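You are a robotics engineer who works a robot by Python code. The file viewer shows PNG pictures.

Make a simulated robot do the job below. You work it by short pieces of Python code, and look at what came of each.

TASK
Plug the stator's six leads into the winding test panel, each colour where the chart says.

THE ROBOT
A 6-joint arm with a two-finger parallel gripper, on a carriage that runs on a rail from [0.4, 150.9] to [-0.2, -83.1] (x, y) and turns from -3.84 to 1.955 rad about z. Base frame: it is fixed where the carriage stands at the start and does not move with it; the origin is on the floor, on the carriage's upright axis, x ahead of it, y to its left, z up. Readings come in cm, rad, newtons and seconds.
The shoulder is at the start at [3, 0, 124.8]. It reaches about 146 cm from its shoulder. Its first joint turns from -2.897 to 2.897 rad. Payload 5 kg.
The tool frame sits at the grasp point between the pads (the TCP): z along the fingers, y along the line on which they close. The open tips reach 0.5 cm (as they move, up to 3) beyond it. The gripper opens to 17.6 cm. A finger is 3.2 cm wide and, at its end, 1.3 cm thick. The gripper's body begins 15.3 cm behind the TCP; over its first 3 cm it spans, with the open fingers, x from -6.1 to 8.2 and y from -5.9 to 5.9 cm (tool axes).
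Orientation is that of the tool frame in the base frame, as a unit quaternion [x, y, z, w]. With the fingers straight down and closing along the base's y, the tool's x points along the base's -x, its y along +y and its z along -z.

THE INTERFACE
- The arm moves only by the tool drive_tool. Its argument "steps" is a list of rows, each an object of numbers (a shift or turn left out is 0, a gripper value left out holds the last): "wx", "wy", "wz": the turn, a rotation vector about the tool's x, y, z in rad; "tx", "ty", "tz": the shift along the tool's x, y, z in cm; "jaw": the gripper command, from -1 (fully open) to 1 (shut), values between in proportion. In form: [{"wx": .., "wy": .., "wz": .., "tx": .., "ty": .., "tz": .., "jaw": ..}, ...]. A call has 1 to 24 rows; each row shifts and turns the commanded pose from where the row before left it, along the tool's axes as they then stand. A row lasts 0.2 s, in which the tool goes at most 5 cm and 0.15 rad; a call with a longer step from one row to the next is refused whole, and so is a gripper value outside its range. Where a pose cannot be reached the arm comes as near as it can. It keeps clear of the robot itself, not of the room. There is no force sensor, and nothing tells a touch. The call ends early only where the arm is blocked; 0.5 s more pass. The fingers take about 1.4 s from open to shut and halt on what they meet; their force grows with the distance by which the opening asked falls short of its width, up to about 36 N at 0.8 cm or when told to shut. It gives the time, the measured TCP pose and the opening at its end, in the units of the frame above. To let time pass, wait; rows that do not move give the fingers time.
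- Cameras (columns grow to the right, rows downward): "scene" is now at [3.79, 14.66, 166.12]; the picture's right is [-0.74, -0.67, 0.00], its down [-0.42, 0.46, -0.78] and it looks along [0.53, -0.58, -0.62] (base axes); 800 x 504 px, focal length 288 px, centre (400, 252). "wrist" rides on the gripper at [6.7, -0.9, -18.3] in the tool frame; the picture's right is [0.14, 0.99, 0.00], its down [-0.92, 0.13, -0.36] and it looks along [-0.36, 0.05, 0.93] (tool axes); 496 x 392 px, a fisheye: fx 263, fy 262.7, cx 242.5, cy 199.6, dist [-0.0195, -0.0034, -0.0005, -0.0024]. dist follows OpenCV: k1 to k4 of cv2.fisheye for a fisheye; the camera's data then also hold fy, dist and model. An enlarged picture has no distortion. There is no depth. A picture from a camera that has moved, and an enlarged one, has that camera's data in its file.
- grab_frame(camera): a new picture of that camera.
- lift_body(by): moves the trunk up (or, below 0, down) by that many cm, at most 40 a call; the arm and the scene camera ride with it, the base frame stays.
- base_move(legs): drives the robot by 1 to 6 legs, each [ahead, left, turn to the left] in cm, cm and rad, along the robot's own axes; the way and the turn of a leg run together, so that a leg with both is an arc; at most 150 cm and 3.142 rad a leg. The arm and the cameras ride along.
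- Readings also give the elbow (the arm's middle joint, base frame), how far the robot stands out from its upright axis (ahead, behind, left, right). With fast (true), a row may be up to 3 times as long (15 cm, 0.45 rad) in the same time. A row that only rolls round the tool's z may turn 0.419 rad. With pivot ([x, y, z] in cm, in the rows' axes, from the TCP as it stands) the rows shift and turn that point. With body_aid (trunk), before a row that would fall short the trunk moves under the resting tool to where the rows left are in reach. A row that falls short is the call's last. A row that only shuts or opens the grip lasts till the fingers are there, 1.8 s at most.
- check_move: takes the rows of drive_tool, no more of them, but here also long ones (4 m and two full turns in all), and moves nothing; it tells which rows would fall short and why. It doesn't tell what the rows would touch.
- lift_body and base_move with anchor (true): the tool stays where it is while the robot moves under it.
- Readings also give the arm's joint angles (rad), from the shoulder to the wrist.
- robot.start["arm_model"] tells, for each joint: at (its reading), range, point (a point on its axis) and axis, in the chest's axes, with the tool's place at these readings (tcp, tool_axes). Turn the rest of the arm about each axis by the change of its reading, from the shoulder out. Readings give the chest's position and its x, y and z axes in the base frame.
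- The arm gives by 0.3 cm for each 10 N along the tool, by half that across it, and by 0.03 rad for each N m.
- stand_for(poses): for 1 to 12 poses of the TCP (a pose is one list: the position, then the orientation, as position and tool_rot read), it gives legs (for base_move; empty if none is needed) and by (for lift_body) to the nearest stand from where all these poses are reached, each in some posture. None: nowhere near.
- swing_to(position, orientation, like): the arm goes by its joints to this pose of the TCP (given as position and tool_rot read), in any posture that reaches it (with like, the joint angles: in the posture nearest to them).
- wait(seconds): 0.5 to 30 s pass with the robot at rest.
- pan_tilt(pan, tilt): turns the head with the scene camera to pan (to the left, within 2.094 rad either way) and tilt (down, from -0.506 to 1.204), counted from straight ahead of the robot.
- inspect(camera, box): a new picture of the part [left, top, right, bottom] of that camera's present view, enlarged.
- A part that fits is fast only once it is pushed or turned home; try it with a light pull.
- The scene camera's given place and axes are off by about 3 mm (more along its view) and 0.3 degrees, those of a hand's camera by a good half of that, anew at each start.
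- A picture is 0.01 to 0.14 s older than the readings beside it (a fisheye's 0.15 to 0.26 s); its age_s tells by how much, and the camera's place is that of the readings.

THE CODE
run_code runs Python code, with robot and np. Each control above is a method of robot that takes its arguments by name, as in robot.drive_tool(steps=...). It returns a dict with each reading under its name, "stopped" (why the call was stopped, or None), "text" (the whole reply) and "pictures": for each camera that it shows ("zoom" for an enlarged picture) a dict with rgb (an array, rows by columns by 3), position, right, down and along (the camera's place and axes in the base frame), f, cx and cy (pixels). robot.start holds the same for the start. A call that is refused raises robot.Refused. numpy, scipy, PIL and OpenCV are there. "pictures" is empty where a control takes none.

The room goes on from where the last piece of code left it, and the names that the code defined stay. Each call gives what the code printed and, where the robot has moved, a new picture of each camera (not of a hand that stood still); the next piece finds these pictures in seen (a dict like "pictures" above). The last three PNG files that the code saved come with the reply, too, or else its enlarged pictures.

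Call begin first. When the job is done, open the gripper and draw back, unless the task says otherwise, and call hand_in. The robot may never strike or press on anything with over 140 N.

Request:
begin()

```text
The code runs in /workdir/runs/start0.
time_s: 0.0
position: [4.57, -65.44, 112.91]
tool_rot: [0.0, 1.0, -0.001, 0.0]
gripper_width: 17.6
joint angles: [1.546, 0.466, 0.0, 2.019, 0.0, 0.654, -1.546]
elbow: [3.76, -33.03, 180.9]
trunk travel left (down, up): [-21.5, 13.5]
robot x, y, heading: [0.13, -0.11, 0.001]
stands out: [24.7, 24.7, 174.0, 106.1]
chest position: [0.0, -0.02, 124.82]
chest axes: [[1.0, 0.0, 0.0], [0.0, 1.0, 0.0], [0.0, 0.0, 1.0]]
head pan, tilt: [-0.831, 0.675]
at 0 s; pictures: scene, wrist
```

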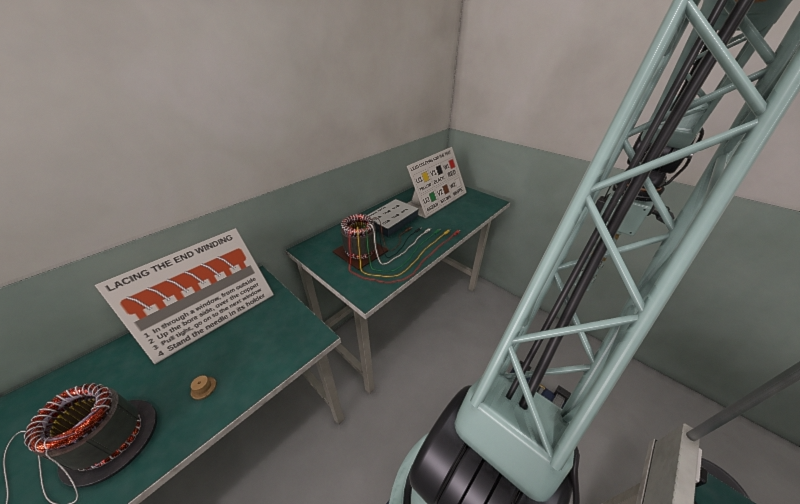

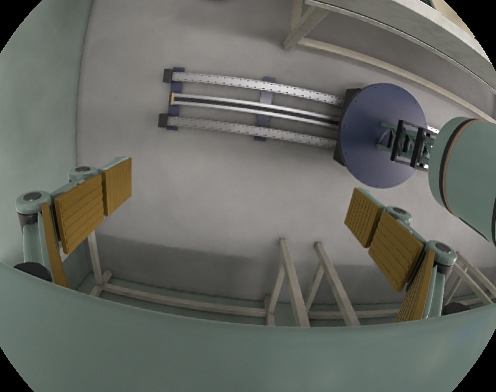

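```python
print({k:v for k,v in robot.start.items() if k not in('pictures',)})
r=robot.inspect(camera="scene", box=[320,130,500,300])
print(r['text'])
print({k:v for k,v in r['pictures']['zoom'].items() if k!='rgb'})
```

```text
{'stopped': None, 'text': 'time_s: 0.0\nposition: [4.57, -65.44, 112.91]\ntool_rot: [0.0, 1.0, -0.001, 0.0]\ngripper_width: 17.6\njoint angles: [1.546, 0.466, 0.0, 2.019, 0.0, 0.654, -1.546]\nelbow: [3.76, -33.03, 180.9]\ntrunk travel left (down, up): [-21.5, 13.5]\nrobot x, y, heading: [0.13, -0.11, 0.001]\nstands out: [24.7, 24.7, 174.0, 106.1]\nchest position: [0.0, -0.02, 124.82]\nchest axes: [[1.0, 0.0, 0.0], [0.0, 1.0, 0.0], [0.0, 0.0, 1.0]]\nhead pan, tilt: [-0.831, 0.675]', 'time_s': 0.0, 'position': [4.57, -65.44, 112.91], 'tool_rot': [0.0, 1.0, -0.001, 0.0], 'gripper_width': 17.6, 'joint angles': [1.546, 0.466, 0.0, 2.019, 0.0, 0.654, -1.546], 'elbow': [3.76, -33.03, 180.9], 'trunk travel left (down, up)': [-21.5, 13.5], 'robot x, y, heading': [0.13, -0.11, 0.001], 'stands out': [24.7, 24.7, 174.0, 106.1], 'chest position': [0.0, -0.02, 124.82], 'chest axes': [[1.0, 0.0, 0.0], [0.0, 1.0, 0.0], [0.0, 0.0, 1.0]], 'head pan, tilt': [-0.831, 0.675], 'arm_model': {'at': [1.54566, 0.46653, 0.0, 2.0197, -0.00017, 0.6552, -1.54566], 'range': [[-2.86234, 2.86234], [-1.46608, 2.05949], [0.0, 0.0], [0.03491, 2.56563], [-2.86234, 2.86234], [-2.00713, 2.00713], [-3.00197, 3.00197]], 'point': [[3.0, 0.0, -17.8], [3.0, 0.0, 0.0], [3.22, -8.76, 17.4], [3.84, -33.23, 55.99], [4.16, -45.97, 46.8], [4.65, -65.46, 21.44], [4.65, -65.46, 14.44]], 'axis': [[0.0, 0.0, -1.0], [0.9997, 0.0251, 0.0], [0.0, 0.0, 0.0], [0.9997, 0.0251, 0.0], [0.0153, -0.6092, -0.7928], [0.9997, 0.0252, -0.0001], [-0.0001, -0.0001, -1.0]], 'slides': [False, False, False, False, False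, False, False], 'tcp': [4.64, -65.46, -11.86], 'tool_axes': [[-1.0, -0.0001, 0.0001], [-0.0001, 1.0, -0.0001], [-0.0001, -0.0001, -1.0]]}}
2.96 times; it has an f, cx and cy of its own
{'position': array([  3.79,  14.66, 166.12]), 'right': array([-0.7388, -0.674 ,  0.    ]), 'down': array([-0.421 ,  0.4615, -0.7809]), 'along': array([ 0.5263, -0.5769, -0.6246]), 'f': 853.8, 'cx': 370.4, 'cy': 361.7, 'age_s': 0.017}
at 0 s; pictures: 002_zoom.png
```

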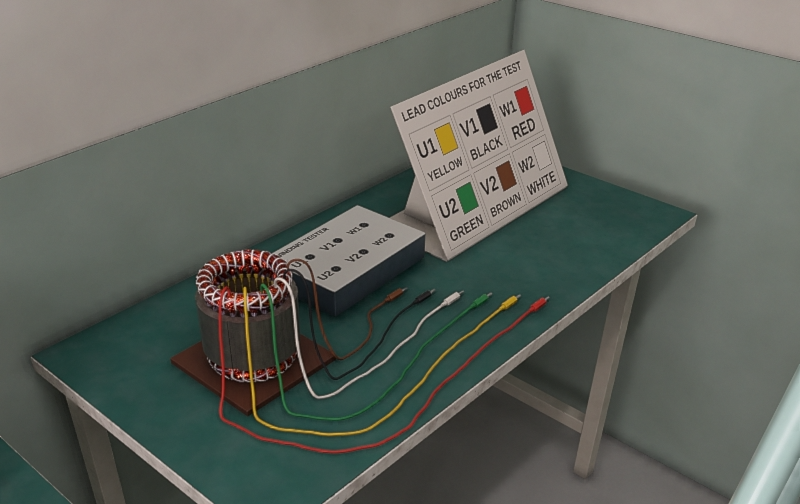

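```python
import cv2
from PIL import Image
from scipy.spatial.transform import Rotation as Rot
np.set_printoptions(precision=2,suppress=True)
def ray(p,u,v):
    if p.get('dist') is not None and 'fy' in p:
        K=np.array([[p['f'],0,p['cx']],[0,p['fy'],p['cy']],[0,0,1.]])
        x,y=cv2.fisheye.undistortPoints(np.array([[[u,v]]],float),K,np.array(p['dist'],float))[0,0]
    else:
        x,y=(u-p['cx'])/p['f'],(v-p['cy'])/p['f']
    d=x*np.array(p['right'])+y*np.array(p['down'])+np.array(p['along'])
    return np.array(p['position'],float),d/np.linalg.norm(d)
def onz(p,u,v,z):
    o,d=ray(p,u,v); return o+d*(z-o[2])/d[2]
def proj(p,P):
    q=np.array(P,float)-p['position']; c=np.array([q@p['right'],q@p['down'],q@p['along']])
    if p.get('dist') is not None and 'fy' in p:
        K=np.array([[p['f'],0,p['cx']],[0,p['fy'],p['cy']],[0,0,1.]])
        return cv2.fisheye.distortPoints(np.array([[c[:2]/c[2]]]),K,np.array(p['dist'],float))[0,0]
    return np.array([p['cx']+p['f']*c[0]/c[2],p['cy']+p['f']*c[1]/c[2]])
def tri(rays):
    A=np.zeros((3,3));b=np.zeros(3)
    for o,d in rays:
        M=np.eye(3)-np.outer(d,d);A+=M;b+=M@o
    P=np.linalg.solve(A,b)
    return P,[np.linalg.norm(np.cross(P-o,d)) for o,d in rays]
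z0=r['pictures']['zoom']
print('foot',onz(z0,582,474,0))
for z in (70,75,80,85,90):
    print(z,onz(z0,697,214,z),onz(z0,32,357,z),onz(z0,625,275,z),onz(z0,540,303,z))
print({k:v for k,v in robot.start['pictures']['wrist'].items() if k!='rgb'})
s0=robot.start['pictures']['scene']
print(onz(s0,369,391,0),onz(s0,340,423,0))
for z in (70,75,80,85,90):print(onz(s0,366,315,z),onz(s0,341,339,z))
```

```text
foot [  69.53 -141.39    0.  ]
70 [  65.94 -164.92   70.  ] [131.08 -33.73  70.  ] [  65.26 -130.72   70.  ] [  72.56 -110.35   70.  ]
75 [  62.71 -155.58   75.  ] [124.46 -31.22  75.  ] [  62.06 -123.16   75.  ] [  68.99 -103.85   75.  ]
80 [  59.48 -146.24   80.  ] [117.83 -28.7   80.  ] [  58.87 -115.59   80.  ] [ 65.41 -97.35  80.  ]
85 [  56.24 -136.9    85.  ] [111.21 -26.18  85.  ] [  55.67 -108.03   85.  ] [ 61.83 -90.84  85.  ]
90 [  53.01 -127.56   90.  ] [104.59 -23.66  90.  ] [  52.47 -100.47   90.  ] [ 58.25 -84.34  90.  ]
{'position': array([ -2.12, -66.39, 131.27]), 'right': array([-0.14,  0.99,  0.  ]), 'down': array([0.92, 0.13, 0.36]), 'along': array([ 0.36,  0.05, -0.93]), 'f': 263.0, 'cx': 242.5, 'cy': 199.6, 'fy': 262.7, 'dist': array([-0.02, -0.  , -0.  , -0.  ]), 'model': 'fisheye', 'age_s': 0.224}
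[ 70.58 -32.05   0.  ] [ 69.47 -10.14   0.  ]
[ 66.8  -33.24  70.  ] [ 65.28 -18.79  70.  ]
[ 63.52 -30.75  75.  ] [ 62.08 -17.05  75.  ]
[ 60.24 -28.26  80.  ] [ 58.88 -15.31  80.  ]
[ 56.97 -25.76  85.  ] [ 55.68 -13.57  85.  ]
[ 53.69 -23.27  90.  ] [ 52.49 -11.83  90.  ]
at 0 s; pictures: none, as the robot has not moved
```

```python
ims=[]
for pan,tilt in [(-1.9,0.5),(0,0.6),(1.3,0.5),(-0.9,0.6)]:
    robot.pan_tilt(pan=pan,tilt=tilt)
    ims.append(robot.grab_frame(camera='scene')['pictures']['scene'])
Image.fromarray(np.vstack([np.hstack([ims[0]['rgb'],ims[1]['rgb']]),np.hstack([ims[2]['rgb'],ims[3]['rgb']])])).save('look.png')
```

```text
at 8 s; pictures: scene, wrist, look.png
```

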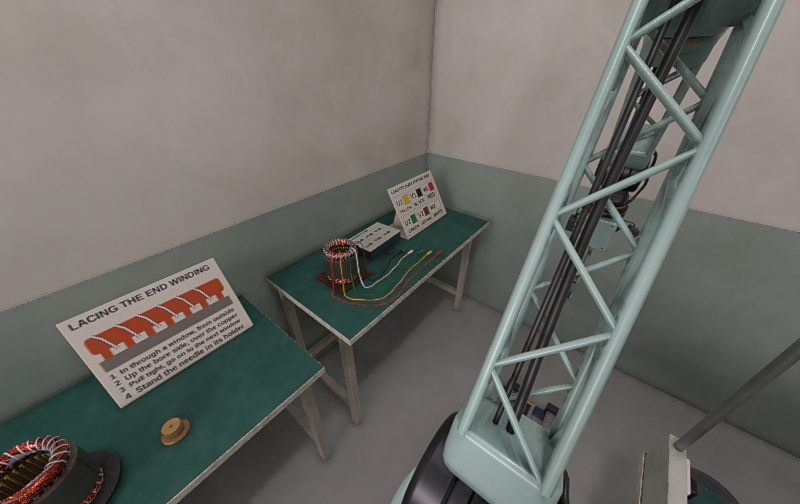

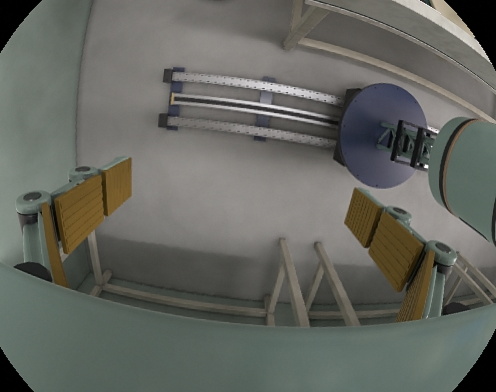

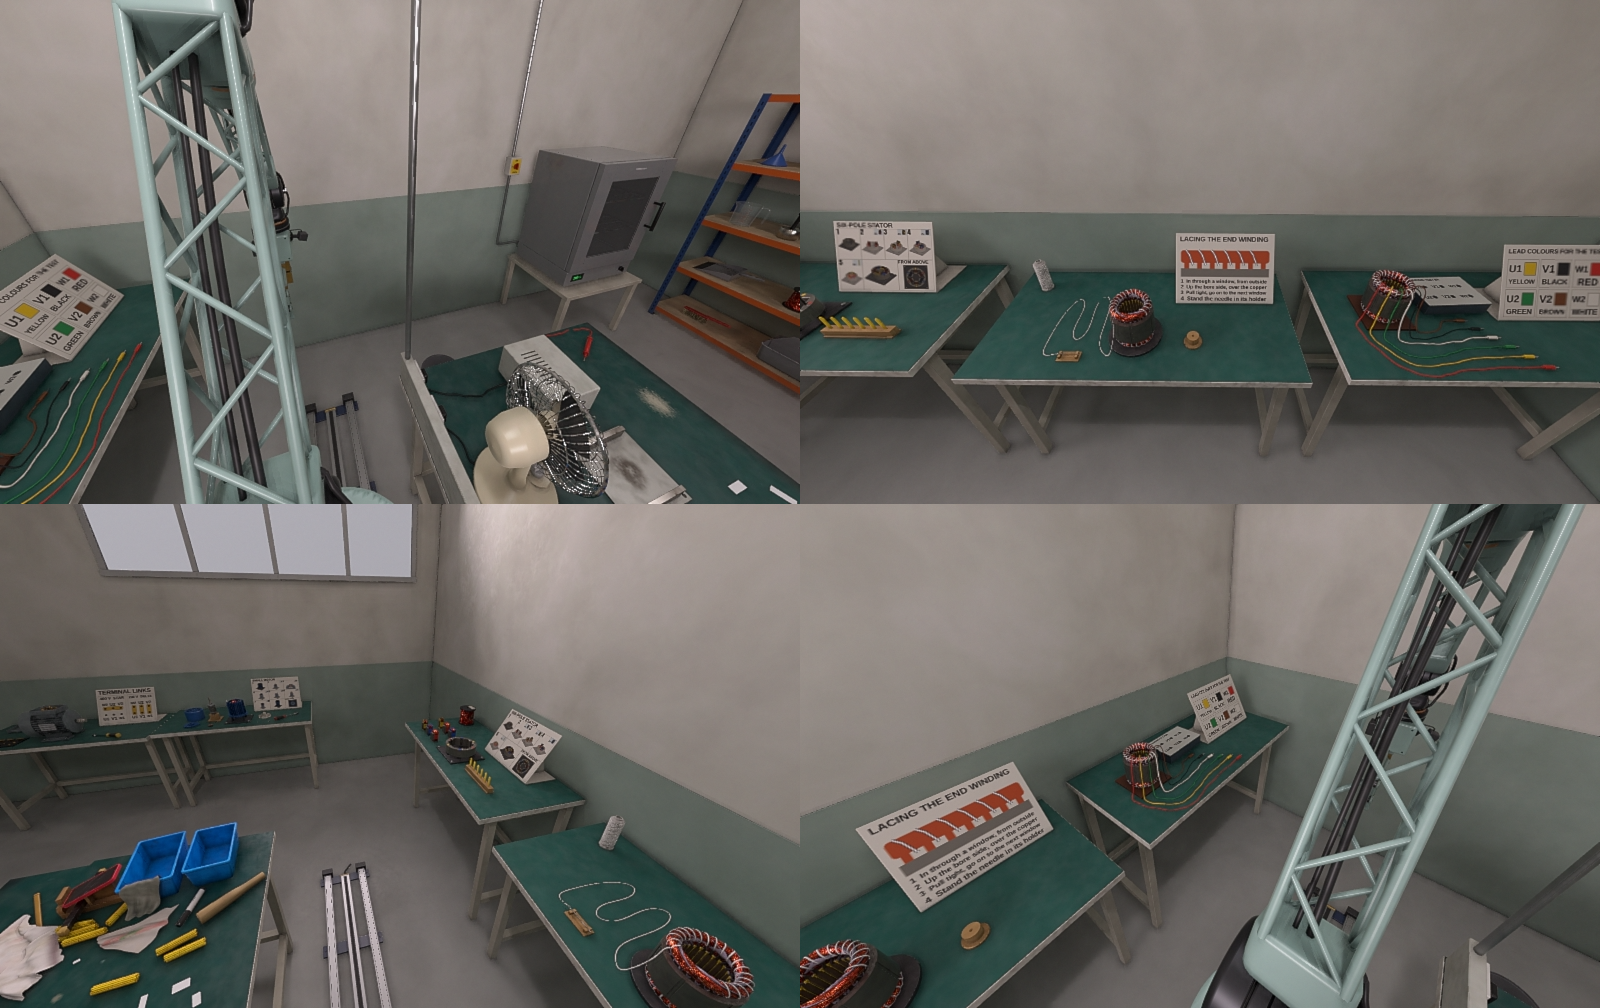

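```python
S={'r':robot.start}
def upd(r):
    S['r']=r
    if r.get('stopped'): print('STOPPED',r['stopped'])
    return r
def pose():
    r=S['r']; return np.array(r['position'],float),Rot.from_quat(r['tool_rot'])
def rows_to(P,R,P0=None,R0=None,step=4.5,astep=0.13,jaw=None):
    if P0 is None: P0,R0=pose()
    P=np.array(P,float)
    rv=(R0.inv()*R).as_rotvec()
    n=int(max(1,np.ceil(np.linalg.norm(P-P0)/step),np.ceil(np.linalg.norm(rv)/astep)))
    rows=[];Rc=R0
    for i in range(n):
        t=Rc.inv().apply((P-P0)/n); w=rv/n
        row=dict(tx=float(t[0]),ty=float(t[1]),tz=float(t[2]),wx=float(w[0]),wy=float(w[1]),wz=float(w[2]))
        if jaw is not None: row['jaw']=jaw
        rows.append(row); Rc=Rc*Rot.from_rotvec(w)
    return rows
def show(r=None):
    r=r or S['r']
    print('pos',r['position'],'rot',r['tool_rot'],'w',r['gripper_width'],'j',r['joint angles'],'t',r['time_s'])
Rdown=Rot.from_quat([0,1,0,0])
upd(robot.wait(seconds=0.5))
rows=rows_to([60,-35,120],Rdown)
print(len(rows)); print(robot.check_move(steps=rows)['text'])
```

```text
15
every row is in reach
at 9 s; pictures: scene, wrist
```

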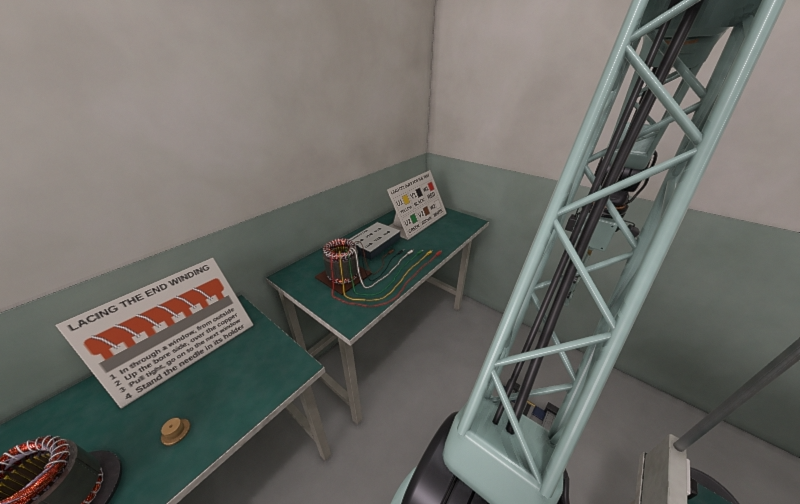

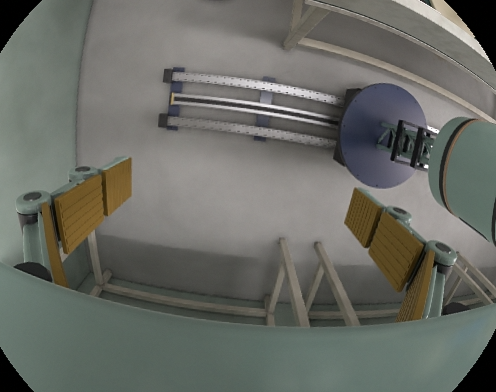

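```python
upd(robot.drive_tool(steps=rows)); show()
upd(robot.base_move(legs=[[0,-70,0]])); print(S['r']['text'])
robot.pan_tilt(pan=-0.2,tilt=0.8)
```

```text
pos [60.12, -35.01, 120.15] rot [0.001, 1.0, -0.004, -0.006] w 17.6 j [0.541, 0.412, 0.0, 1.92, -0.017, 0.817, -0.527] t 12.3
time_s: 16.4
position: [60.0, -105.55, 120.07]
tool_rot: [0.0, 1.0, 0.001, 0.0]
gripper_width: 17.6
joint angles: [0.55, 0.408, 0.0, 1.925, 0.002, 0.808, -0.552]
elbow: [28.33, -86.45, 182.46]
trunk travel left (down, up): [-21.5, 13.5]
robot x, y, heading: [-0.07, -70.75, -0.001]
stands out: [67.4, 24.7, 244.5, 47.0]
chest position: [-0.08, -70.56, 124.8]
chest axes: [[1.0, -0.0006, 0.0], [0.0006, 1.0, -0.0001], [0.0, 0.0001, 1.0]]
head pan, tilt: [-0.899, 0.602]
at 18 s; pictures: scene, wrist
```

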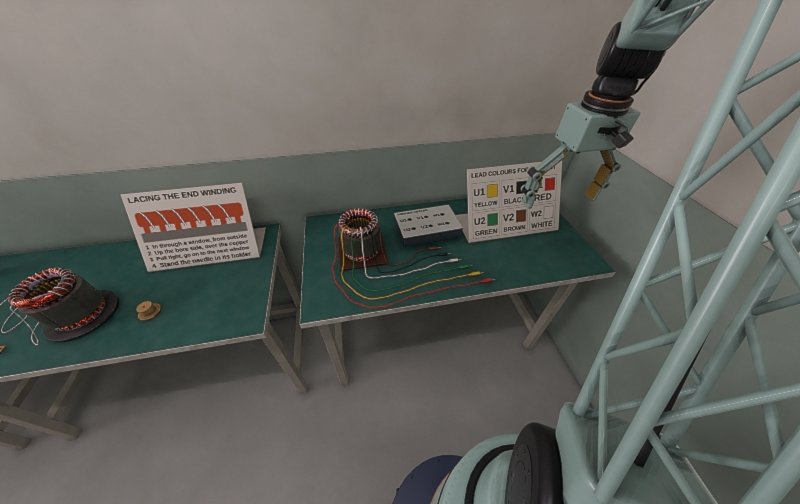

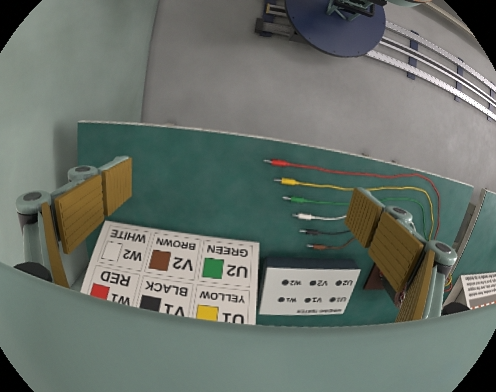

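```python
zs=robot.inspect(camera='scene',box=[380,195,520,295])['pictures']['zoom']
zw=robot.inspect(camera='wrist',box=[240,140,380,330])['pictures']['zoom']
print(zs['rgb'].shape,zw['rgb'].shape,{k:v for k,v in zw.items() if k!='rgb'})
```

```text
(504, 800, 3) (496, 496, 3) {'position': array([  53.4 , -106.58,  138.46]), 'right': array([-0.14,  0.99,  0.  ]), 'down': array([0.92, 0.13, 0.36]), 'along': array([ 0.36,  0.05, -0.93]), 'f': 568.2, 'cx': 66.8, 'cy': 146.1, 'age_s': 0.195}
at 18 s; pictures: 019_zoom.png, 020_zoom.png
```

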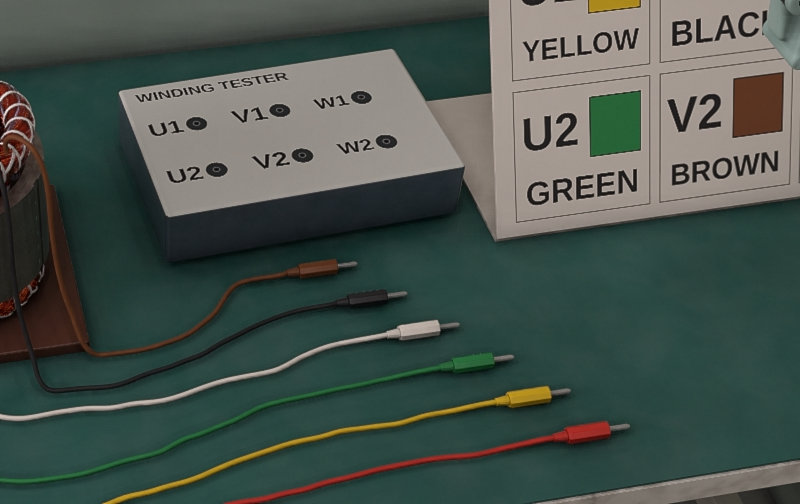

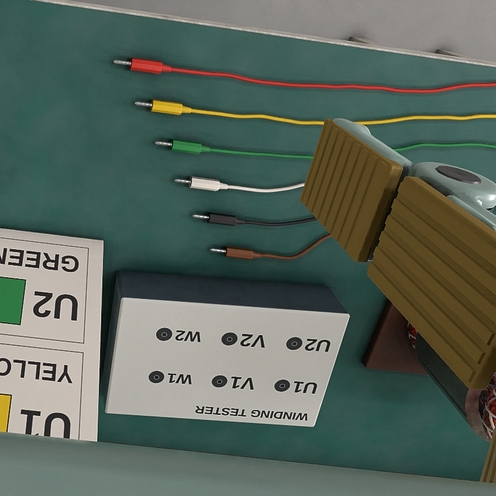

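```python
pts={'U1':((197,123.5),(282,386)),'V1':((279.5,110.5),(219,381.5)),'W1':((361.5,97.5),(156,377.5)),
'U2':((217,170),(294,343.5)),'V2':((302,155.5),(229,339)),'W2':((386,142),(164,334)),
'brown_tip':((357,264),(212,250)),'black_tip':((407,293.5),(193,215.5)),'white_tip':((459,325),(174,180)),'green_tip':((513,357),(155,143)),'yellow_tip':((570,391),(135,103)),'red_tip':((630,426),(113,62)),
'brown_c':((318,268.5),(239,254)),'black_c':((368,298),(221,219.5)),'white_c':((419,330),(205,184)),'green_c':((474,362),(186,147.5)),'yellow_c':((530,397),(167,107.5)),'red_c':((588,432),(147,66.5)),
'pan_fl':((166,217),(350,314)),'pan_fr':((464,168),(122,298)),'pan_bl':((119,91),(314,426)),'pan_br':((393,49),(106,413)),'chart_fl':((496,240),(104,240))}
for k,(a,b) in pts.items():
    P,e=tri([ray(zs,*a),ray(zw,*b)]); print(k,P,np.round(e,2))
```

```text
U1 [ 99.92 -74.57  86.05] [0.36 0.36]
V1 [100.42 -82.01  85.88] [0.37 0.37]
W1 [100.79 -89.51  85.88] [0.41 0.41]
U2 [ 93.78 -74.85  85.97] [0.35 0.35]
V2 [ 94.28 -82.29  85.83] [0.34 0.34]
W2 [ 94.65 -89.77  85.75] [0.35 0.35]
brown_tip [ 85.96 -84.99  80.63] [0.41 0.41]
black_tip [ 82.03 -88.06  80.36] [0.32 0.32]
white_tip [ 78.04 -91.08  80.14] [0.31 0.31]
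green_tip [ 73.98 -94.04  80.09] [0.3 0.3]
yellow_tip [ 69.81 -97.03  80.06] [0.27 0.27]
red_tip [  65.75 -100.1    79.96] [0.27 0.27]
brown_c [ 86.09 -81.7   80.62] [0.39 0.39]
black_c [ 82.07 -84.77  80.46] [0.3 0.3]
white_c [ 77.88 -87.63  80.49] [0.32 0.32]
green_c [ 73.85 -90.69  80.47] [0.35 0.35]
yellow_c [ 69.69 -93.64  80.37] [0.33 0.33]
red_c [ 65.63 -96.58  80.34] [0.31 0.31]
pan_fl [ 89.2  -69.58  85.72] [0.28 0.28]
pan_fr [ 90.7  -95.29  85.31] [0.42 0.42]
pan_bl [105.64 -68.89  85.98] [0.3 0.3]
pan_br [106.96 -94.44  85.9 ] [0.41 0.41]
chart_fl [ 86.83 -97.61  80.01] [0.31 0.31]
at 18 s; pictures: none, as the robot has not moved
```

```python
AM=robot.start['arm_model']
def fk(q,chest=None,all=False):
    chest=np.array(S['r']['chest position']) if chest is None else np.array(chest)
    R=Rot.identity();t=np.zeros(3);pts=[]
    for i in range(7):
        a=np.array(AM['axis'][i]);p=np.array(AM['point'][i])
        pts.append(R.apply(p)+t+chest)
        if np.linalg.norm(a)<.5: continue
        Ri=Rot.from_rotvec(a/np.linalg.norm(a)*(q[i]-AM['at'][i]))
        t=R.apply(p-Ri.apply(p))+t; R=R*Ri
    P=R.apply(AM['tcp'])+t+chest; Rt=R*Rot.from_matrix(np.array(AM['tool_axes']).T)
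    return (P,Rt,pts) if all else (P,Rt)
from scipy.optimize import least_squares
IDX=[0,1,3,4,5,6]
def ik(P,R,q0,chest=None):
    q=np.array(q0,float)
    def f(x):
        q[IDX]=x; p,r=fk(q,chest); return np.r_[(p-P)/30,(r*R.inv()).as_rotvec()]
    s=least_squares(f,q[IDX].copy(),method='lm'); q[IDX]=s.x
    return q.copy(),np.linalg.norm(s.fun)
p,rr=fk(S['r']['joint angles']); print(p,rr.as_quat())
def Rxz(x,z):
    z=np.array(z,float);z/=np.linalg.norm(z);x=np.array(x,float);x-=z*(x@z);x/=np.linalg.norm(x)
    return Rot.from_matrix(np.c_[x,np.cross(z,x),z])
def Rpick(th,yaw=0):
    th=np.radians(th); return Rot.from_euler('z',yaw,degrees=True)*Rxz([0,1,0],[0,-np.sin(th),-np.cos(th)])
def Rins(th,psi):
    th=np.radians(th); return Rot.from_euler('z',psi,degrees=True)*Rxz([0,0,1],[np.cos(th),0,-np.sin(th)])
def path_q(poses,q0,chest=None,n=12):
    q=np.array(q0,float);out=[]
    P0,R0=fk(q,chest)
    for P,R in poses:
        rv=(R0.inv()*R).as_rotvec()
        for i in range(1,n+1):
            q,e=ik(P0+(np.array(P)-P0)*i/n,R0*Rot.from_rotvec(rv*i/n),q,chest); out.append(q)
        P0,R0=np.array(P,float),R
    return np.array(out)
for cy in (-50,-70.5,-83):
  ch=[0,cy,124.8]
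  for psi in (-20,0,20):
    qs=path_q([([80,-88,95],Rpick(30)),([80,-88,82],Rpick(30)),([88,-82,100],Rins(30,psi)),([97,-82,90],Rins(30,psi))],S['r']['joint angles'],ch)
    print(cy,psi,qs[23],qs[-1],'minj6',np.abs(qs[:,5]).min().round(2),'maxj5',np.abs(qs[:,4]).max().round(2),'maxj7',np.abs(qs[:,6]).max().round(2))
```

```text
[  60.11 -105.56  120.11] [-0.  1.  0.  0.]
-50 -20 [ 0.27  1.05  0.    1.72 -1.2   0.54  2.4 ] [ 0.32  1.06  0.    1.93 -3.11  0.9   6.28] minj6 0.08 maxj5 3.4 maxj7 6.29
-50 0 [ 0.27  1.05  0.    1.72 -1.2   0.54  2.4 ] [0.46 1.07 0.   1.88 2.62 0.88 0.11] minj6 0.09 maxj5 2.62 maxj7 2.4
-50 20 [ 0.27  1.05  0.    1.72 -1.2   0.54  2.4 ] [0.56 1.1  0.   1.72 2.05 0.88 0.32] minj6 0.24 maxj5 2.05 maxj7 2.4
-70.5 -20 [ 0.01  1.03  0.    1.79 -1.09  0.6   2.56] [ 0.02  1.05  0.    2.01 -2.8   0.97  6.25] minj6 0.2 maxj5 2.98 maxj7 6.27
-70.5 0 [ 0.01  1.03  0.    1.79 -1.09  0.6   2.56] [ 0.17  1.05  0.    2.03 -3.32  0.98  6.3 ] minj6 0.06 maxj5 3.54 maxj7 6.3
-70.5 20 [ 0.01  1.03  0.    1.79 -1.09  0.6   2.56] [0.31 1.06 0.   1.93 2.42 0.93 0.11] minj6 0.09 maxj5 2.42 maxj7 2.56
-83 -20 [-0.15  1.04  0.    1.77 -0.95  0.65  2.58] [-0.16  1.05  0.    1.99 -2.6   0.96  6.22] minj6 0.25 maxj5 2.75 maxj7 6.26
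-83 0 [-0.15  1.04  0.    1.77 -0.95  0.65  2.58] [-0.02  1.05  0.    2.05 -3.13  1.    6.28] minj6 0.11 maxj5 3.26 maxj7 6.28
-83 20 [-0.15  1.04  0.    1.77 -0.95  0.65  2.58] [ 0.13  1.05  0.    2.   -0.51 -0.97  3.19] minj6 0.05 maxj5 1.11 maxj7 3.2
at 18 s; pictures: none, as the robot has not moved
```

```python
def go(P,R=None,jaw=None,step=4.5,astep=0.13,quiet=False):
    if R is None: R=pose()[1]
    rows=rows_to(P,R,step=step,astep=astep,jaw=jaw)
    for i in range(0,len(rows),24):
        r=upd(robot.drive_tool(steps=rows[i:i+24]))
        if r.get('stopped'): break
    if not quiet: show()
    return S['r']
def zoom(cam,box):
    return robot.inspect(camera=cam,box=[int(round(b)) for b in box])['pictures']['zoom']
def zoom_at(cam,P,half,pic=None):
    pic=pic or robot.grab_frame(camera=cam)['pictures'][cam]
    u,v=proj(pic,P)
    hx,hy=(half,half) if cam=='wrist' else (half,half*0.63)
    return zoom(cam,[u-hx,v-hy,u+hx,v+hy])
go([72,-84,112],Rdown)
go([78,-83,98],Rdown)
upd(robot.wait(seconds=0.5)); show()
w1=robot.grab_frame(camera='wrist')['pictures']['wrist']
za=zoom_at('wrist',[84,-83,80.5],45,w1)
zb=zoom_at('wrist',[97,-82,86],80,w1)
```

```text
pos [72.04, -84.18, 111.9] rot [0.001, 1.0, -0.003, -0.002] w 17.6 j [0.19, 0.534, 0.0, 1.913, -0.009, 0.698, -0.183] t 19.6
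pos [78.04, -82.86, 98.03] rot [0.0, 1.0, 0.003, -0.001] w 17.6 j [0.162, 0.757, 0.0, 1.831, 0.01, 0.557, -0.171] t 20.9
pos [78.02, -82.86, 98.0] rot [0.001, 1.0, 0.003, 0.003] w 17.6 j [0.164, 0.754, 0.0, 1.84, 0.014, 0.543, -0.175] t 21.4
at 21 s; pictures: scene, wrist, 025_zoom.png, 026_zoom.png
```

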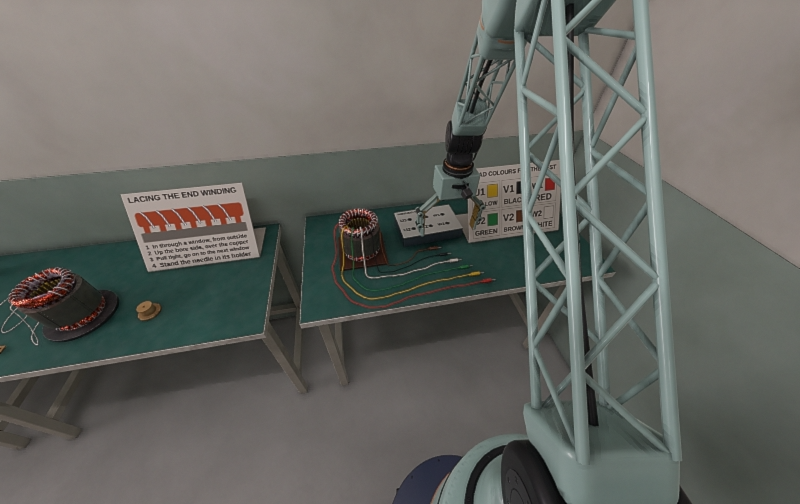

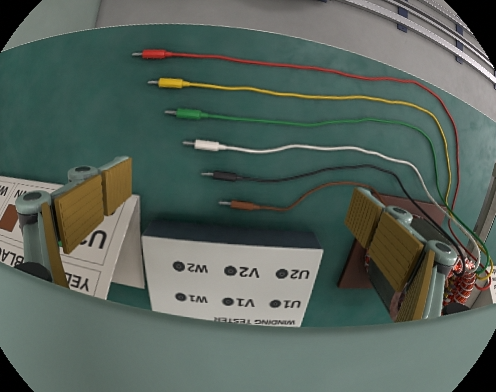

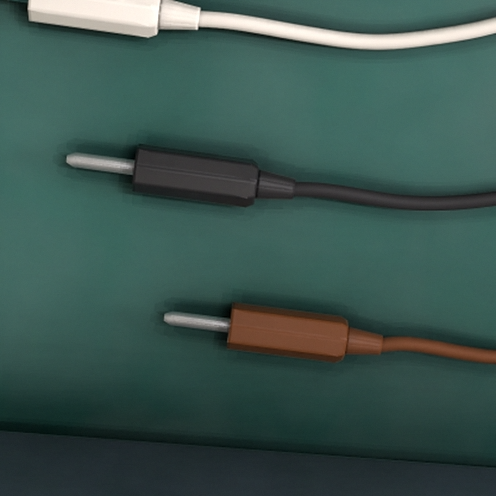

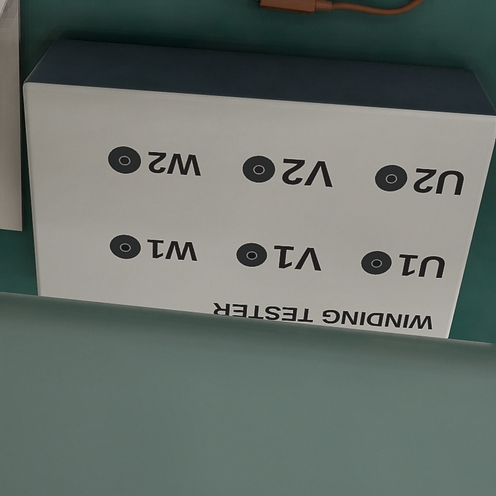

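```python
zc=zoom_at('wrist',[94.3,-82.3,86],30,w1)
zd=zoom('scene',[320,195,470,310])
print({k:v for k,v in zc.items() if k!='rgb'})
```

```text
{'position': array([ 71.32, -83.88, 116.37]), 'right': array([-0.14,  0.99,  0.01]), 'down': array([0.92, 0.13, 0.37]), 'along': array([ 0.36,  0.06, -0.93]), 'f': 1850.3, 'cx': 342.3, 'cy': -280.5, 'age_s': 0.223}
at 21 s; pictures: 028_zoom.png, 029_zoom.png
```

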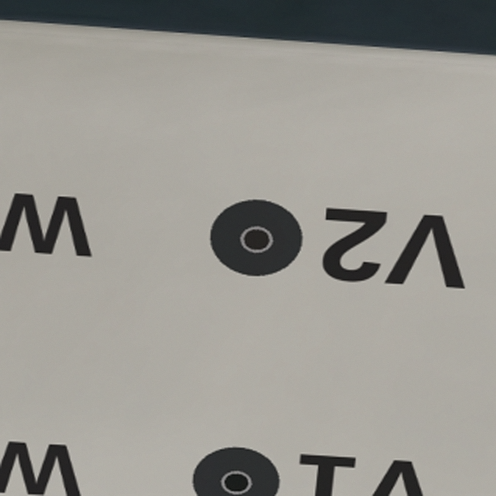

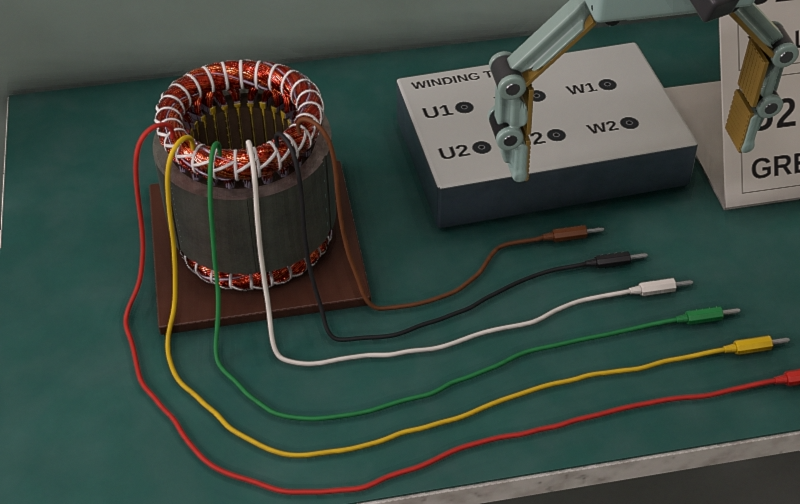

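```python
from scipy.ndimage import map_coordinates
SOCK={'U1':[99.92,-74.57,85.9],'V1':[100.42,-82.01,85.9],'W1':[100.79,-89.51,85.9],'U2':[93.78,-74.85,85.9],'V2':[94.28,-82.29,85.9],'W2':[94.65,-89.77,85.9]}
SOCK={k:np.array(v) for k,v in SOCK.items()}
def projN(p,P):
    q=np.atleast_2d(P)-p['position']; c=np.c_[q@p['right'],q@p['down'],q@p['along']]
    if p.get('dist') is not None and 'fy' in p:
        K=np.array([[p['f'],0,p['cx']],[0,p['fy'],p['cy']],[0,0,1.]])
        return cv2.fisheye.distortPoints((c[:,:2]/c[:,2:])[None].copy(),K,np.array(p['dist'],float))[0]
    return np.c_[p['cx']+p['f']*c[:,0]/c[:,2],p['cy']+p['f']*c[:,1]/c[:,2]]
def rect(p,C,half,res,ex=(0,-1,0),ey=(-1,0,0)):
    # top view: picture right = -y, picture down = -x
    hx,hy=(half,half) if np.isscalar(half) else half
    gx=np.arange(-int(hx*res),int(hx*res)+1)/res;gy=np.arange(-int(hy*res),int(hy*res)+1)/res
    X,Y=np.meshgrid(gx,gy)
    P=np.array(C)+X.reshape(-1,1)*np.array(ex)+Y.reshape(-1,1)*np.array(ey)
    uv=projN(p,P).astype(np.float32)
    return cv2.remap(p['rgb'],uv[:,0].reshape(X.shape),uv[:,1].reshape(X.shape),cv2.INTER_CUBIC)
def det_sock(p,C,search=1.2,Rd=0.9):
    res=30;half=search+1.3
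    uv=proj(p,C);H,W=p['rgb'].shape[:2]
    if not(5<uv[0]<W-5 and 5<uv[1]<H-5): return None
    g=rect(p,C,half,res).astype(np.float32).mean(2)
    n=int(1.15*res);yy,xx=np.mgrid[-n:n+1,-n:n+1];rr=np.hypot(xx,yy)/res
    T=(rr>Rd).astype(np.float32);M=((rr>0.45)&(rr<1.12))
    Tm=np.where(M,T-T[M].mean(),0).astype(np.float32)
    sc=cv2.filter2D(g,-1,Tm);m=int(search*res);c=g.shape[0]//2
    sub=sc[c-m:c+m+1,c-m:c+m+1];iy,ix=np.unravel_index(sub.argmax(),sub.shape)
    cx,cy=ix+c-m,iy+c-m
    for it in range(2):
        E=[];rs=np.arange(0.6,1.12,0.01)
        for a in np.arange(0,2*np.pi,np.pi/36):
            v=map_coordinates(g,[cy+rs*res*np.sin(a),cx+rs*res*np.cos(a)],order=1)
            lo,hi=v[:8].mean(),v[-8:].mean()
            if hi-lo<50 or lo>90 or lo<8: continue
            k=np.argmax(v>(lo+hi)/2)
            if k==0: continue
            r_=rs[k-1]+0.01*((lo+hi)/2-v[k-1])/(v[k]-v[k-1]); E.append([cx+r_*res*np.cos(a),cy+r_*res*np.sin(a)])
        if len(E)<30: return None
        E=np.array(E)
        s=least_squares(lambda x:np.hypot(E[:,0]-x[0],E[:,1]-x[1])-x[2],[cx,cy,Rd*res],loss='cauchy',f_scale=0.5)
        cx,cy,r_=s.x
    Pw=np.array(C)+np.array([-(cy-c)/res,-(cx-c)/res,0])
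    return dict(uv=proj(p,Pw),P=Pw,r=r_/res,n=len(E),e=np.median(np.abs(s.fun))/res)
for k in SOCK:
    for p in (zb,zw):
        d=det_sock(p,SOCK[k]); print(k,d)
def jaw_for(w): return 1-2*w/17.6
def setjaw(j,n=2):
    upd(robot.drive_tool(steps=[{'jaw':float(j)}]+[{}]*n)); return S['r']['gripper_width']
print(setjaw(jaw_for(3.0))); show()
zf=zoom('wrist',[180,130,320,290])
zg=zoom('scene',[410,160,510,240])
```

```text
U1 {'uv': array([375.93, 262.42]), 'P': array([100.32, -74.39,  85.9 ]), 'r': np.float64(0.9137233941273301), 'n': 72, 'e': np.float64(0.0029001785659707124)}
U1 {'uv': array([281.73, 385.19]), 'P': array([100.41, -74.3 ,  85.9 ]), 'r': np.float64(0.9158237474615726), 'n': 72, 'e': np.float64(0.005422794290690428)}
V1 {'uv': array([251.23, 254.51]), 'P': array([100.71, -81.92,  85.9 ]), 'r': np.float64(0.9124593670376187), 'n': 72, 'e': np.float64(0.0027523978593097928)}
V1 {'uv': array([219.05, 380.89]), 'P': array([100.78, -81.83,  85.9 ]), 'r': np.float64(0.9137119227264143), 'n': 72, 'e': np.float64(0.004474884093562063)}
W1 {'uv': array([124.81, 246.48]), 'P': array([101.09, -89.45,  85.9 ]), 'r': np.float64(0.9128838750353736), 'n': 72, 'e': np.float64(0.0028399840660836635)}
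W1 {'uv': array([155.93, 376.55]), 'P': array([101.15, -89.36,  85.9 ]), 'r': np.float64(0.9156656990377525), 'n': 72, 'e': np.float64(0.004617657620228795)}
U2 {'uv': array([390.65, 177.83]), 'P': array([ 94.09, -74.71,  85.9 ]), 'r': np.float64(0.9126188469409268), 'n': 72, 'e': np.float64(0.001762586870343578)}
U2 {'uv': array([293.79, 343.08]), 'P': array([ 94.19, -74.62,  85.9 ]), 'r': np.float64(0.9150319325738171), 'n': 72, 'e': np.float64(0.00545167476074185)}
V2 {'uv': array([258.34, 168.82]), 'P': array([ 94.48, -82.25,  85.9 ]), 'r': np.float64(0.912663156859716), 'n': 72, 'e': np.float64(0.0023064538696248842)}
V2 {'uv': array([228.98, 338.49]), 'P': array([ 94.56, -82.15,  85.9 ]), 'r': np.float64(0.9147462390154042), 'n': 72, 'e': np.float64(0.005389776508425411)}
W2 {'uv': array([124.08, 159.67]), 'P': array([ 94.87, -89.78,  85.9 ]), 'r': np.float64(0.9128185417461625), 'n': 72, 'e': np.float64(0.0024651484003812268)}
W2 {'uv': array([163.68, 333.88]), 'P': array([ 94.94, -89.68,  85.9 ]), 'r': np.float64(0.9151542749845586), 'n': 72, 'e': np.float64(0.0034740818900453737)}
2.93
pos [78.01, -82.86, 97.99] rot [0.002, 1.0, 0.003, 0.003] w 2.93 j [0.164, 0.754, 0.0, 1.841, 0.014, 0.543, -0.176] t 23.3
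at 23 s; pictures: scene, wrist, 031_zoom.png, 032_zoom.png
```

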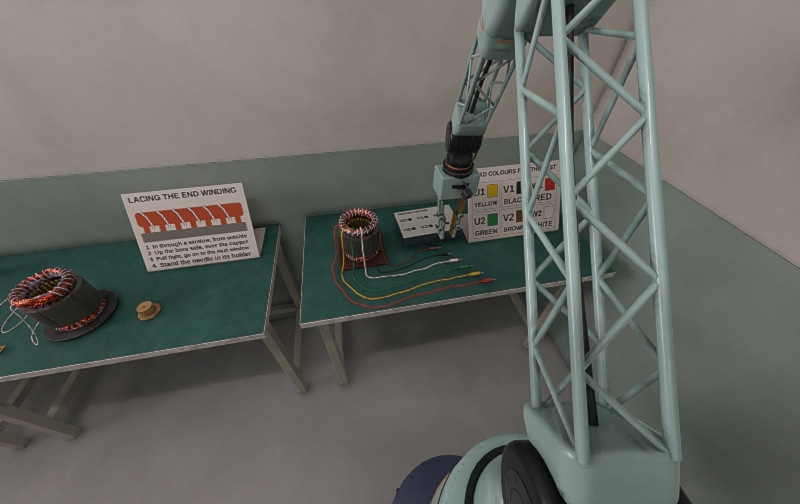

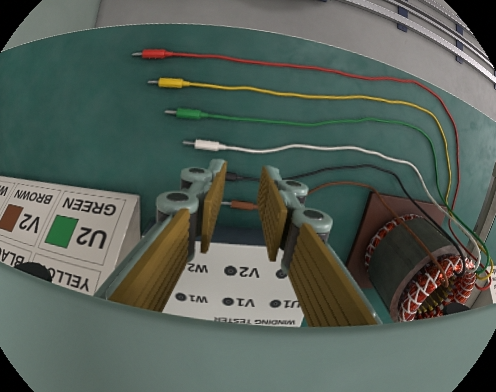

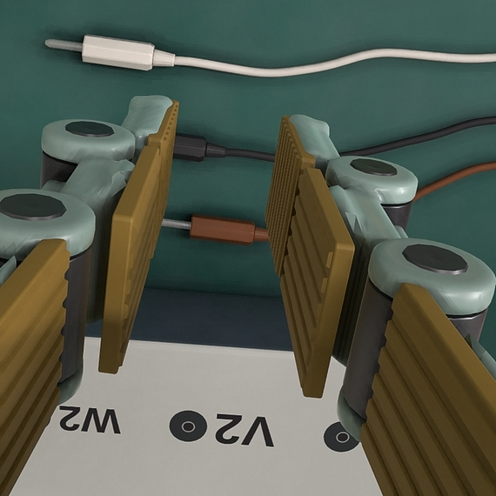

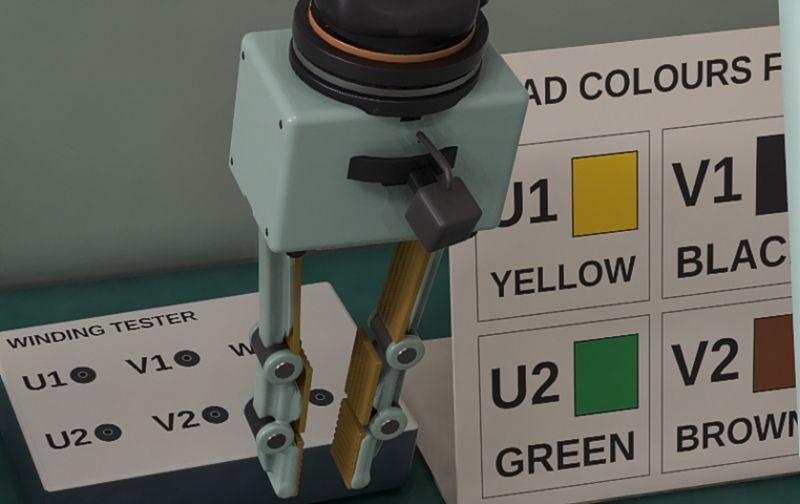

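```python
def to_tool(p):
    # camera of a wrist picture expressed in the nominal tool frame
    q=dict(p); q['position']=CT['position']; q['right']=CT['right'];q['down']=CT['down'];q['along']=CT['along']; return q
P,R=pose()
w=robot.grab_frame(camera='wrist')['pictures']['wrist']
CT={'position':R.inv().apply(w['position']-P),**{k:R.inv().apply(w[k]) for k in('right','down','along')}}
print({k:np.round(v,4).tolist() for k,v in CT.items()})
def onplane(p,u,v,n,c):
    o,d=ray(p,u,v);n=np.array(n,float); return o+d*(c-o@n)/(d@n)
t=to_tool(zf)
print('L tip near',onplane(t,178,101,[0,1,0],-1.465),'R tip near',onplane(t,282,117,[0,1,0],1.465),'R tip far',onplane(t,266,226,[0,1,0],1.465))
print('R pad end near',onplane(t,302,166,[0,1,0],1.465),'R mid pad',onplane(t,336,248,[0,1,0],1.465),onplane(t,303,396,[0,1,0],1.465))
def gridimg(img,C,half,res,step=1):
    img=img.copy();hx,hy=(half,half) if np.isscalar(half) else half
    cx,cy=int(hx*res),int(hy*res)
    for y in np.arange(np.ceil(C[1]-hx),C[1]+hx,step):
        u=int(round(cx-(y-C[1])*res)); cv2.line(img,(u,0),(u,12),(255,255,0),1); cv2.putText(img,'%g'%y,(u-12,26),0,0.4,(255,255,0),1)
    for x in np.arange(np.ceil(C[0]-hy),C[0]+hy,step):
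        v=int(round(cy-(x-C[0])*res)); cv2.line(img,(0,v),(12,v),(255,255,0),1); cv2.putText(img,'%g'%x,(14,v+4),0,0.4,(255,255,0),1)
    return img
C=np.array([83,-84,80.5]); Image.fromarray(gridimg(rect(za,C,(6,6),80),C,6,80)).save('a.png')
```

```text
{'position': [6.5857, -0.9362, -18.4157], 'right': [0.1411, 0.99, -0.0006], 'down': [-0.9228, 0.1313, -0.3622], 'along': [-0.3585, 0.0516, 0.9321]}
L tip near [ 2.01 -1.47  1.12] R tip near [1.62 1.47 2.64] R tip far [-1.44  1.47  1.89]
R pad end near [ 1.87  1.47 -2.72] R mid pad [ 2.13  1.47 -7.66] [-0.67  1.47 -7.57]
at 23 s; pictures: a.png
```

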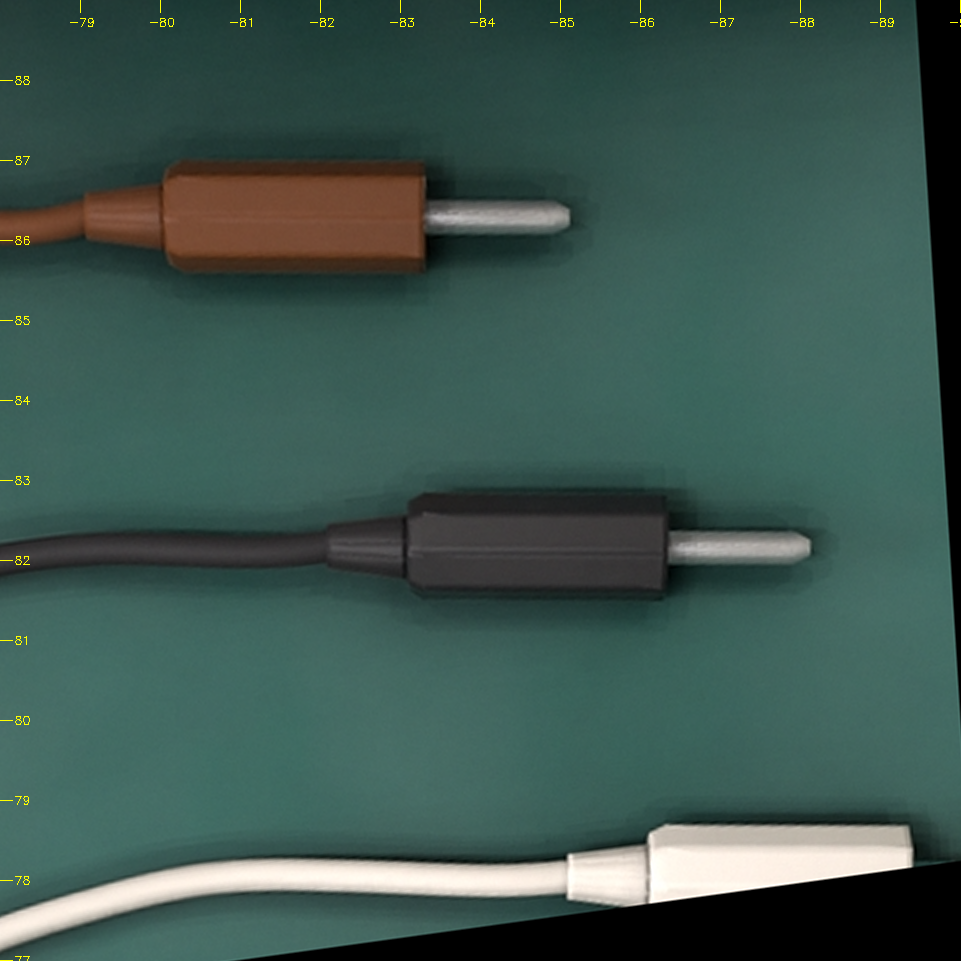

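```python
sc=robot.grab_frame(camera='scene')['pictures']['scene']
print('chart TL',tri([ray(z0,391,106),ray(sc,467,168.5)]))
print('chart BL',tri([ray(z0,446,261),ray(sc,468.5,242.5)]))
print('stator top centre',tri([ray(z0,243,270),ray(zd,240,108)]))
print('stator top L/R',onz(zd,155,110,97),onz(zd,324,103,97))
print('plate',tri([ray(z0,250,413),ray(zd,158,330)]),tri([ray(z0,335,354),ray(zd,370,306)]))
for i in range(3):
    upd(robot.wait(seconds=0.5));P,R=pose()
    r=robot.grab_frame(camera='wrist');w=r['pictures']['wrist']
    print(P,R.as_quat().round(4).tolist(),R.inv().apply(w['position']-P),R.inv().apply(w['along']).round(4).tolist(),w['position'])
print(r.keys(), r['text'])
```

```text
chart TL (array([101.48, -97.81, 106.22]), [np.float64(0.21120229241658267), np.float64(0.21120229241653501)])
chart BL (array([ 86.78, -97.6 ,  79.66]), [np.float64(0.07143036594103555), np.float64(0.07143036594105592)])
stator top centre (array([ 90.96, -52.72,  96.64]), [np.float64(0.2660685279010857), np.float64(0.2660685279010728)])
stator top L/R [ 91.26 -45.66  97.  ] [ 89.33 -59.76  97.  ]
plate (array([ 80.7 , -42.96,  81.01]), [np.float64(0.15404438023889971), np.float64(0.1540443802389192)]) (array([ 80.86, -61.68,  80.62]), [np.float64(0.41287114818880316), np.float64(0.4128711481887936)])
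[ 78.01 -82.86  98.  ] [0.002, 1.0, 0.003, 0.003] [  6.59  -0.94 -18.41] [-0.3585, 0.0516, 0.932] [ 71.31 -83.88 116.36]
[ 78.01 -82.86  97.99] [0.002, 1.0, 0.003, 0.003] [  6.59  -0.94 -18.42] [-0.3585, 0.0516, 0.9321] [ 71.31 -83.88 116.36]
[ 78.01 -82.86  97.99] [0.002, 1.0, 0.003, 0.003] [  6.59  -0.94 -18.42] [-0.3585, 0.0516, 0.9321] [ 71.31 -83.88 116.36]
dict_keys(['stopped', 'text', 'taken', 'pictures']) taken
at 25 s; pictures: scene, wrist
```

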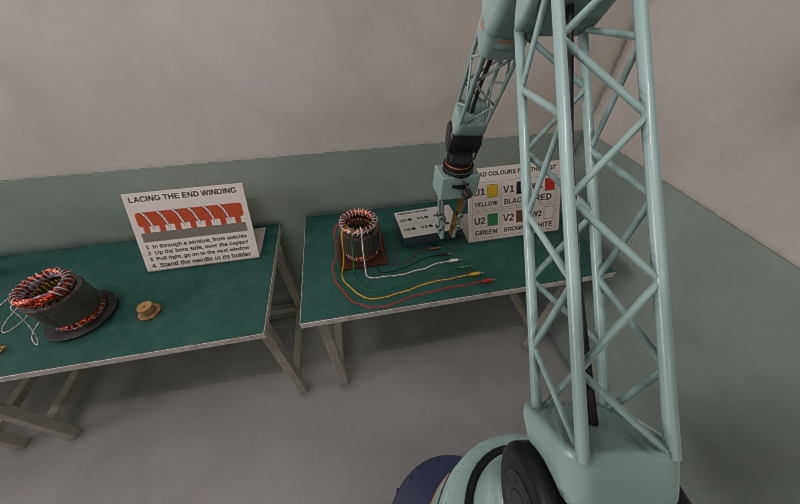

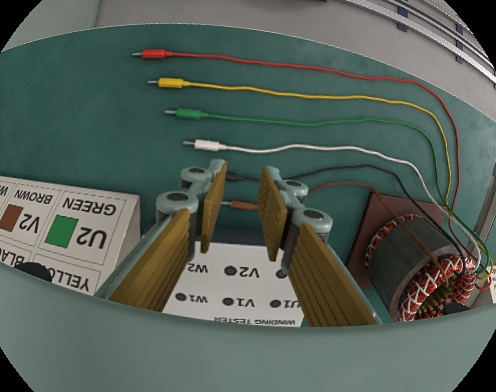

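```python
VIEWS=[]
def panel_view(half=None):
    upd(robot.wait(seconds=0.6))
    w=robot.grab_frame(camera='wrist')['pictures']['wrist']
    uv=projN(w,np.array(list(SOCK.values())))
    lo=uv.min(0)-14;hi=uv.max(0)+14
    lo=np.maximum(lo,0);hi=np.minimum(hi,[495,391])
    z=zoom('wrist',[lo[0],lo[1],hi[0],hi[1]])
    D={k:det_sock(z,SOCK[k]) for k in SOCK}
    D={k:d for k,d in D.items() if d and d['n']>55 and abs(d['r']-0.913)<0.04}
    VIEWS.append(dict(w=w,z=z,D=D,r=S['r']))
    print({k:d['P'][:2].round(2).tolist() for k,d in D.items()})
    return VIEWS[-1]
for k in SOCK: SOCK[k]=det_sock(zb,SOCK[k])['P']
setjaw(jaw_for(12))
def RpickB(th,yaw=0):
    th=np.radians(th); return Rot.from_euler('z',yaw,degrees=True)*Rxz([0,-1,0],[0,-np.sin(th),-np.cos(th)])
def RinsB(th,psi):
    th=np.radians(th); return Rot.from_euler('z',psi,degrees=True)*Rxz([0,0,-1],[np.cos(th),0,-np.sin(th)])
Rz=lambda a:Rot.from_euler('z',a,degrees=True)
panel_view()
go([84,-80,112],Rdown);panel_view()
go([95,-80,112],Rdown);panel_view()
go([97,-80,112],Rz(45)*Rdown);panel_view()
go([97,-80,112],Rz(90)*Rdown);panel_view()
go([92,-78,108],RpickB(25));panel_view()
```

```text
{'U1': [100.3, -74.38], 'V1': [100.68, -81.91], 'W1': [101.07, -89.45], 'U2': [94.07, -74.7], 'V2': [94.45, -82.24], 'W2': [94.84, -89.77]}
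pos [84.1, -79.71, 112.18] rot [-0.004, 1.0, -0.001, -0.001] w 12.05 j [0.112, 0.665, 0.0, 1.63, -0.005, 0.85, -0.117] t 28.3
{'U1': [100.15, -74.37], 'V1': [100.54, -81.9], 'W1': [100.93, -89.43], 'U2': [93.92, -74.69], 'V2': [94.31, -82.22], 'W2': [94.7, -89.75]}
pos [94.86, -80.25, 111.78] rot [0.0, 1.0, 0.0, -0.003] w 12.05 j [0.103, 0.815, 0.0, 1.309, 0.0, 1.025, -0.103] t 30.0
{'U1': [100.08, -74.46], 'V1': [100.47, -81.99], 'W1': [100.87, -89.51], 'U2': [93.86, -74.79], 'V2': [94.26, -82.31], 'W2': [94.65, -89.83]}
pos [96.99, -79.91, 112.12] rot [-0.383, 0.924, 0.0, 0.0] w 12.05 j [0.098, 0.845, 0.0, 1.239, 0.0, 1.058, -0.885] t 32.5
{'U1': [100.15, -74.7], 'V1': [100.53, -82.22], 'W1': [100.93, -89.75], 'U2': [93.92, -75.01], 'V2': [94.31, -82.54], 'W2': [94.7, -90.07]}
pos [97.01, -79.98, 112.01] rot [0.709, -0.705, 0.0, -0.001] w 12.05 j [0.099, 0.845, 0.0, 1.243, 0.0, 1.054, -1.677] t 34.8
{'U1': [100.24, -74.59], 'V1': [100.64, -82.1], 'W1': [101.05, -89.62], 'U2': [94.03, -74.93], 'V2': [94.43, -82.44], 'W2': [94.83, -89.95]}
pos [92.0, -78.16, 107.86] rot [-0.69, 0.691, -0.152, -0.154] w 12.05 j [-0.075, 0.831, 0.0, 1.454, -0.538, 0.97, -1.161] t 37.2
{'U1': [100.36, -74.63], 'V1': [100.75, -82.16], 'W1': [101.14, -89.68], 'U2': [94.15, -74.95], 'V2': [94.53, -82.48], 'W2': [94.92, -90.0]}
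at 38 s; pictures: scene, wrist, 058_zoom.png, 062_zoom.png, 066_zoom.png
```

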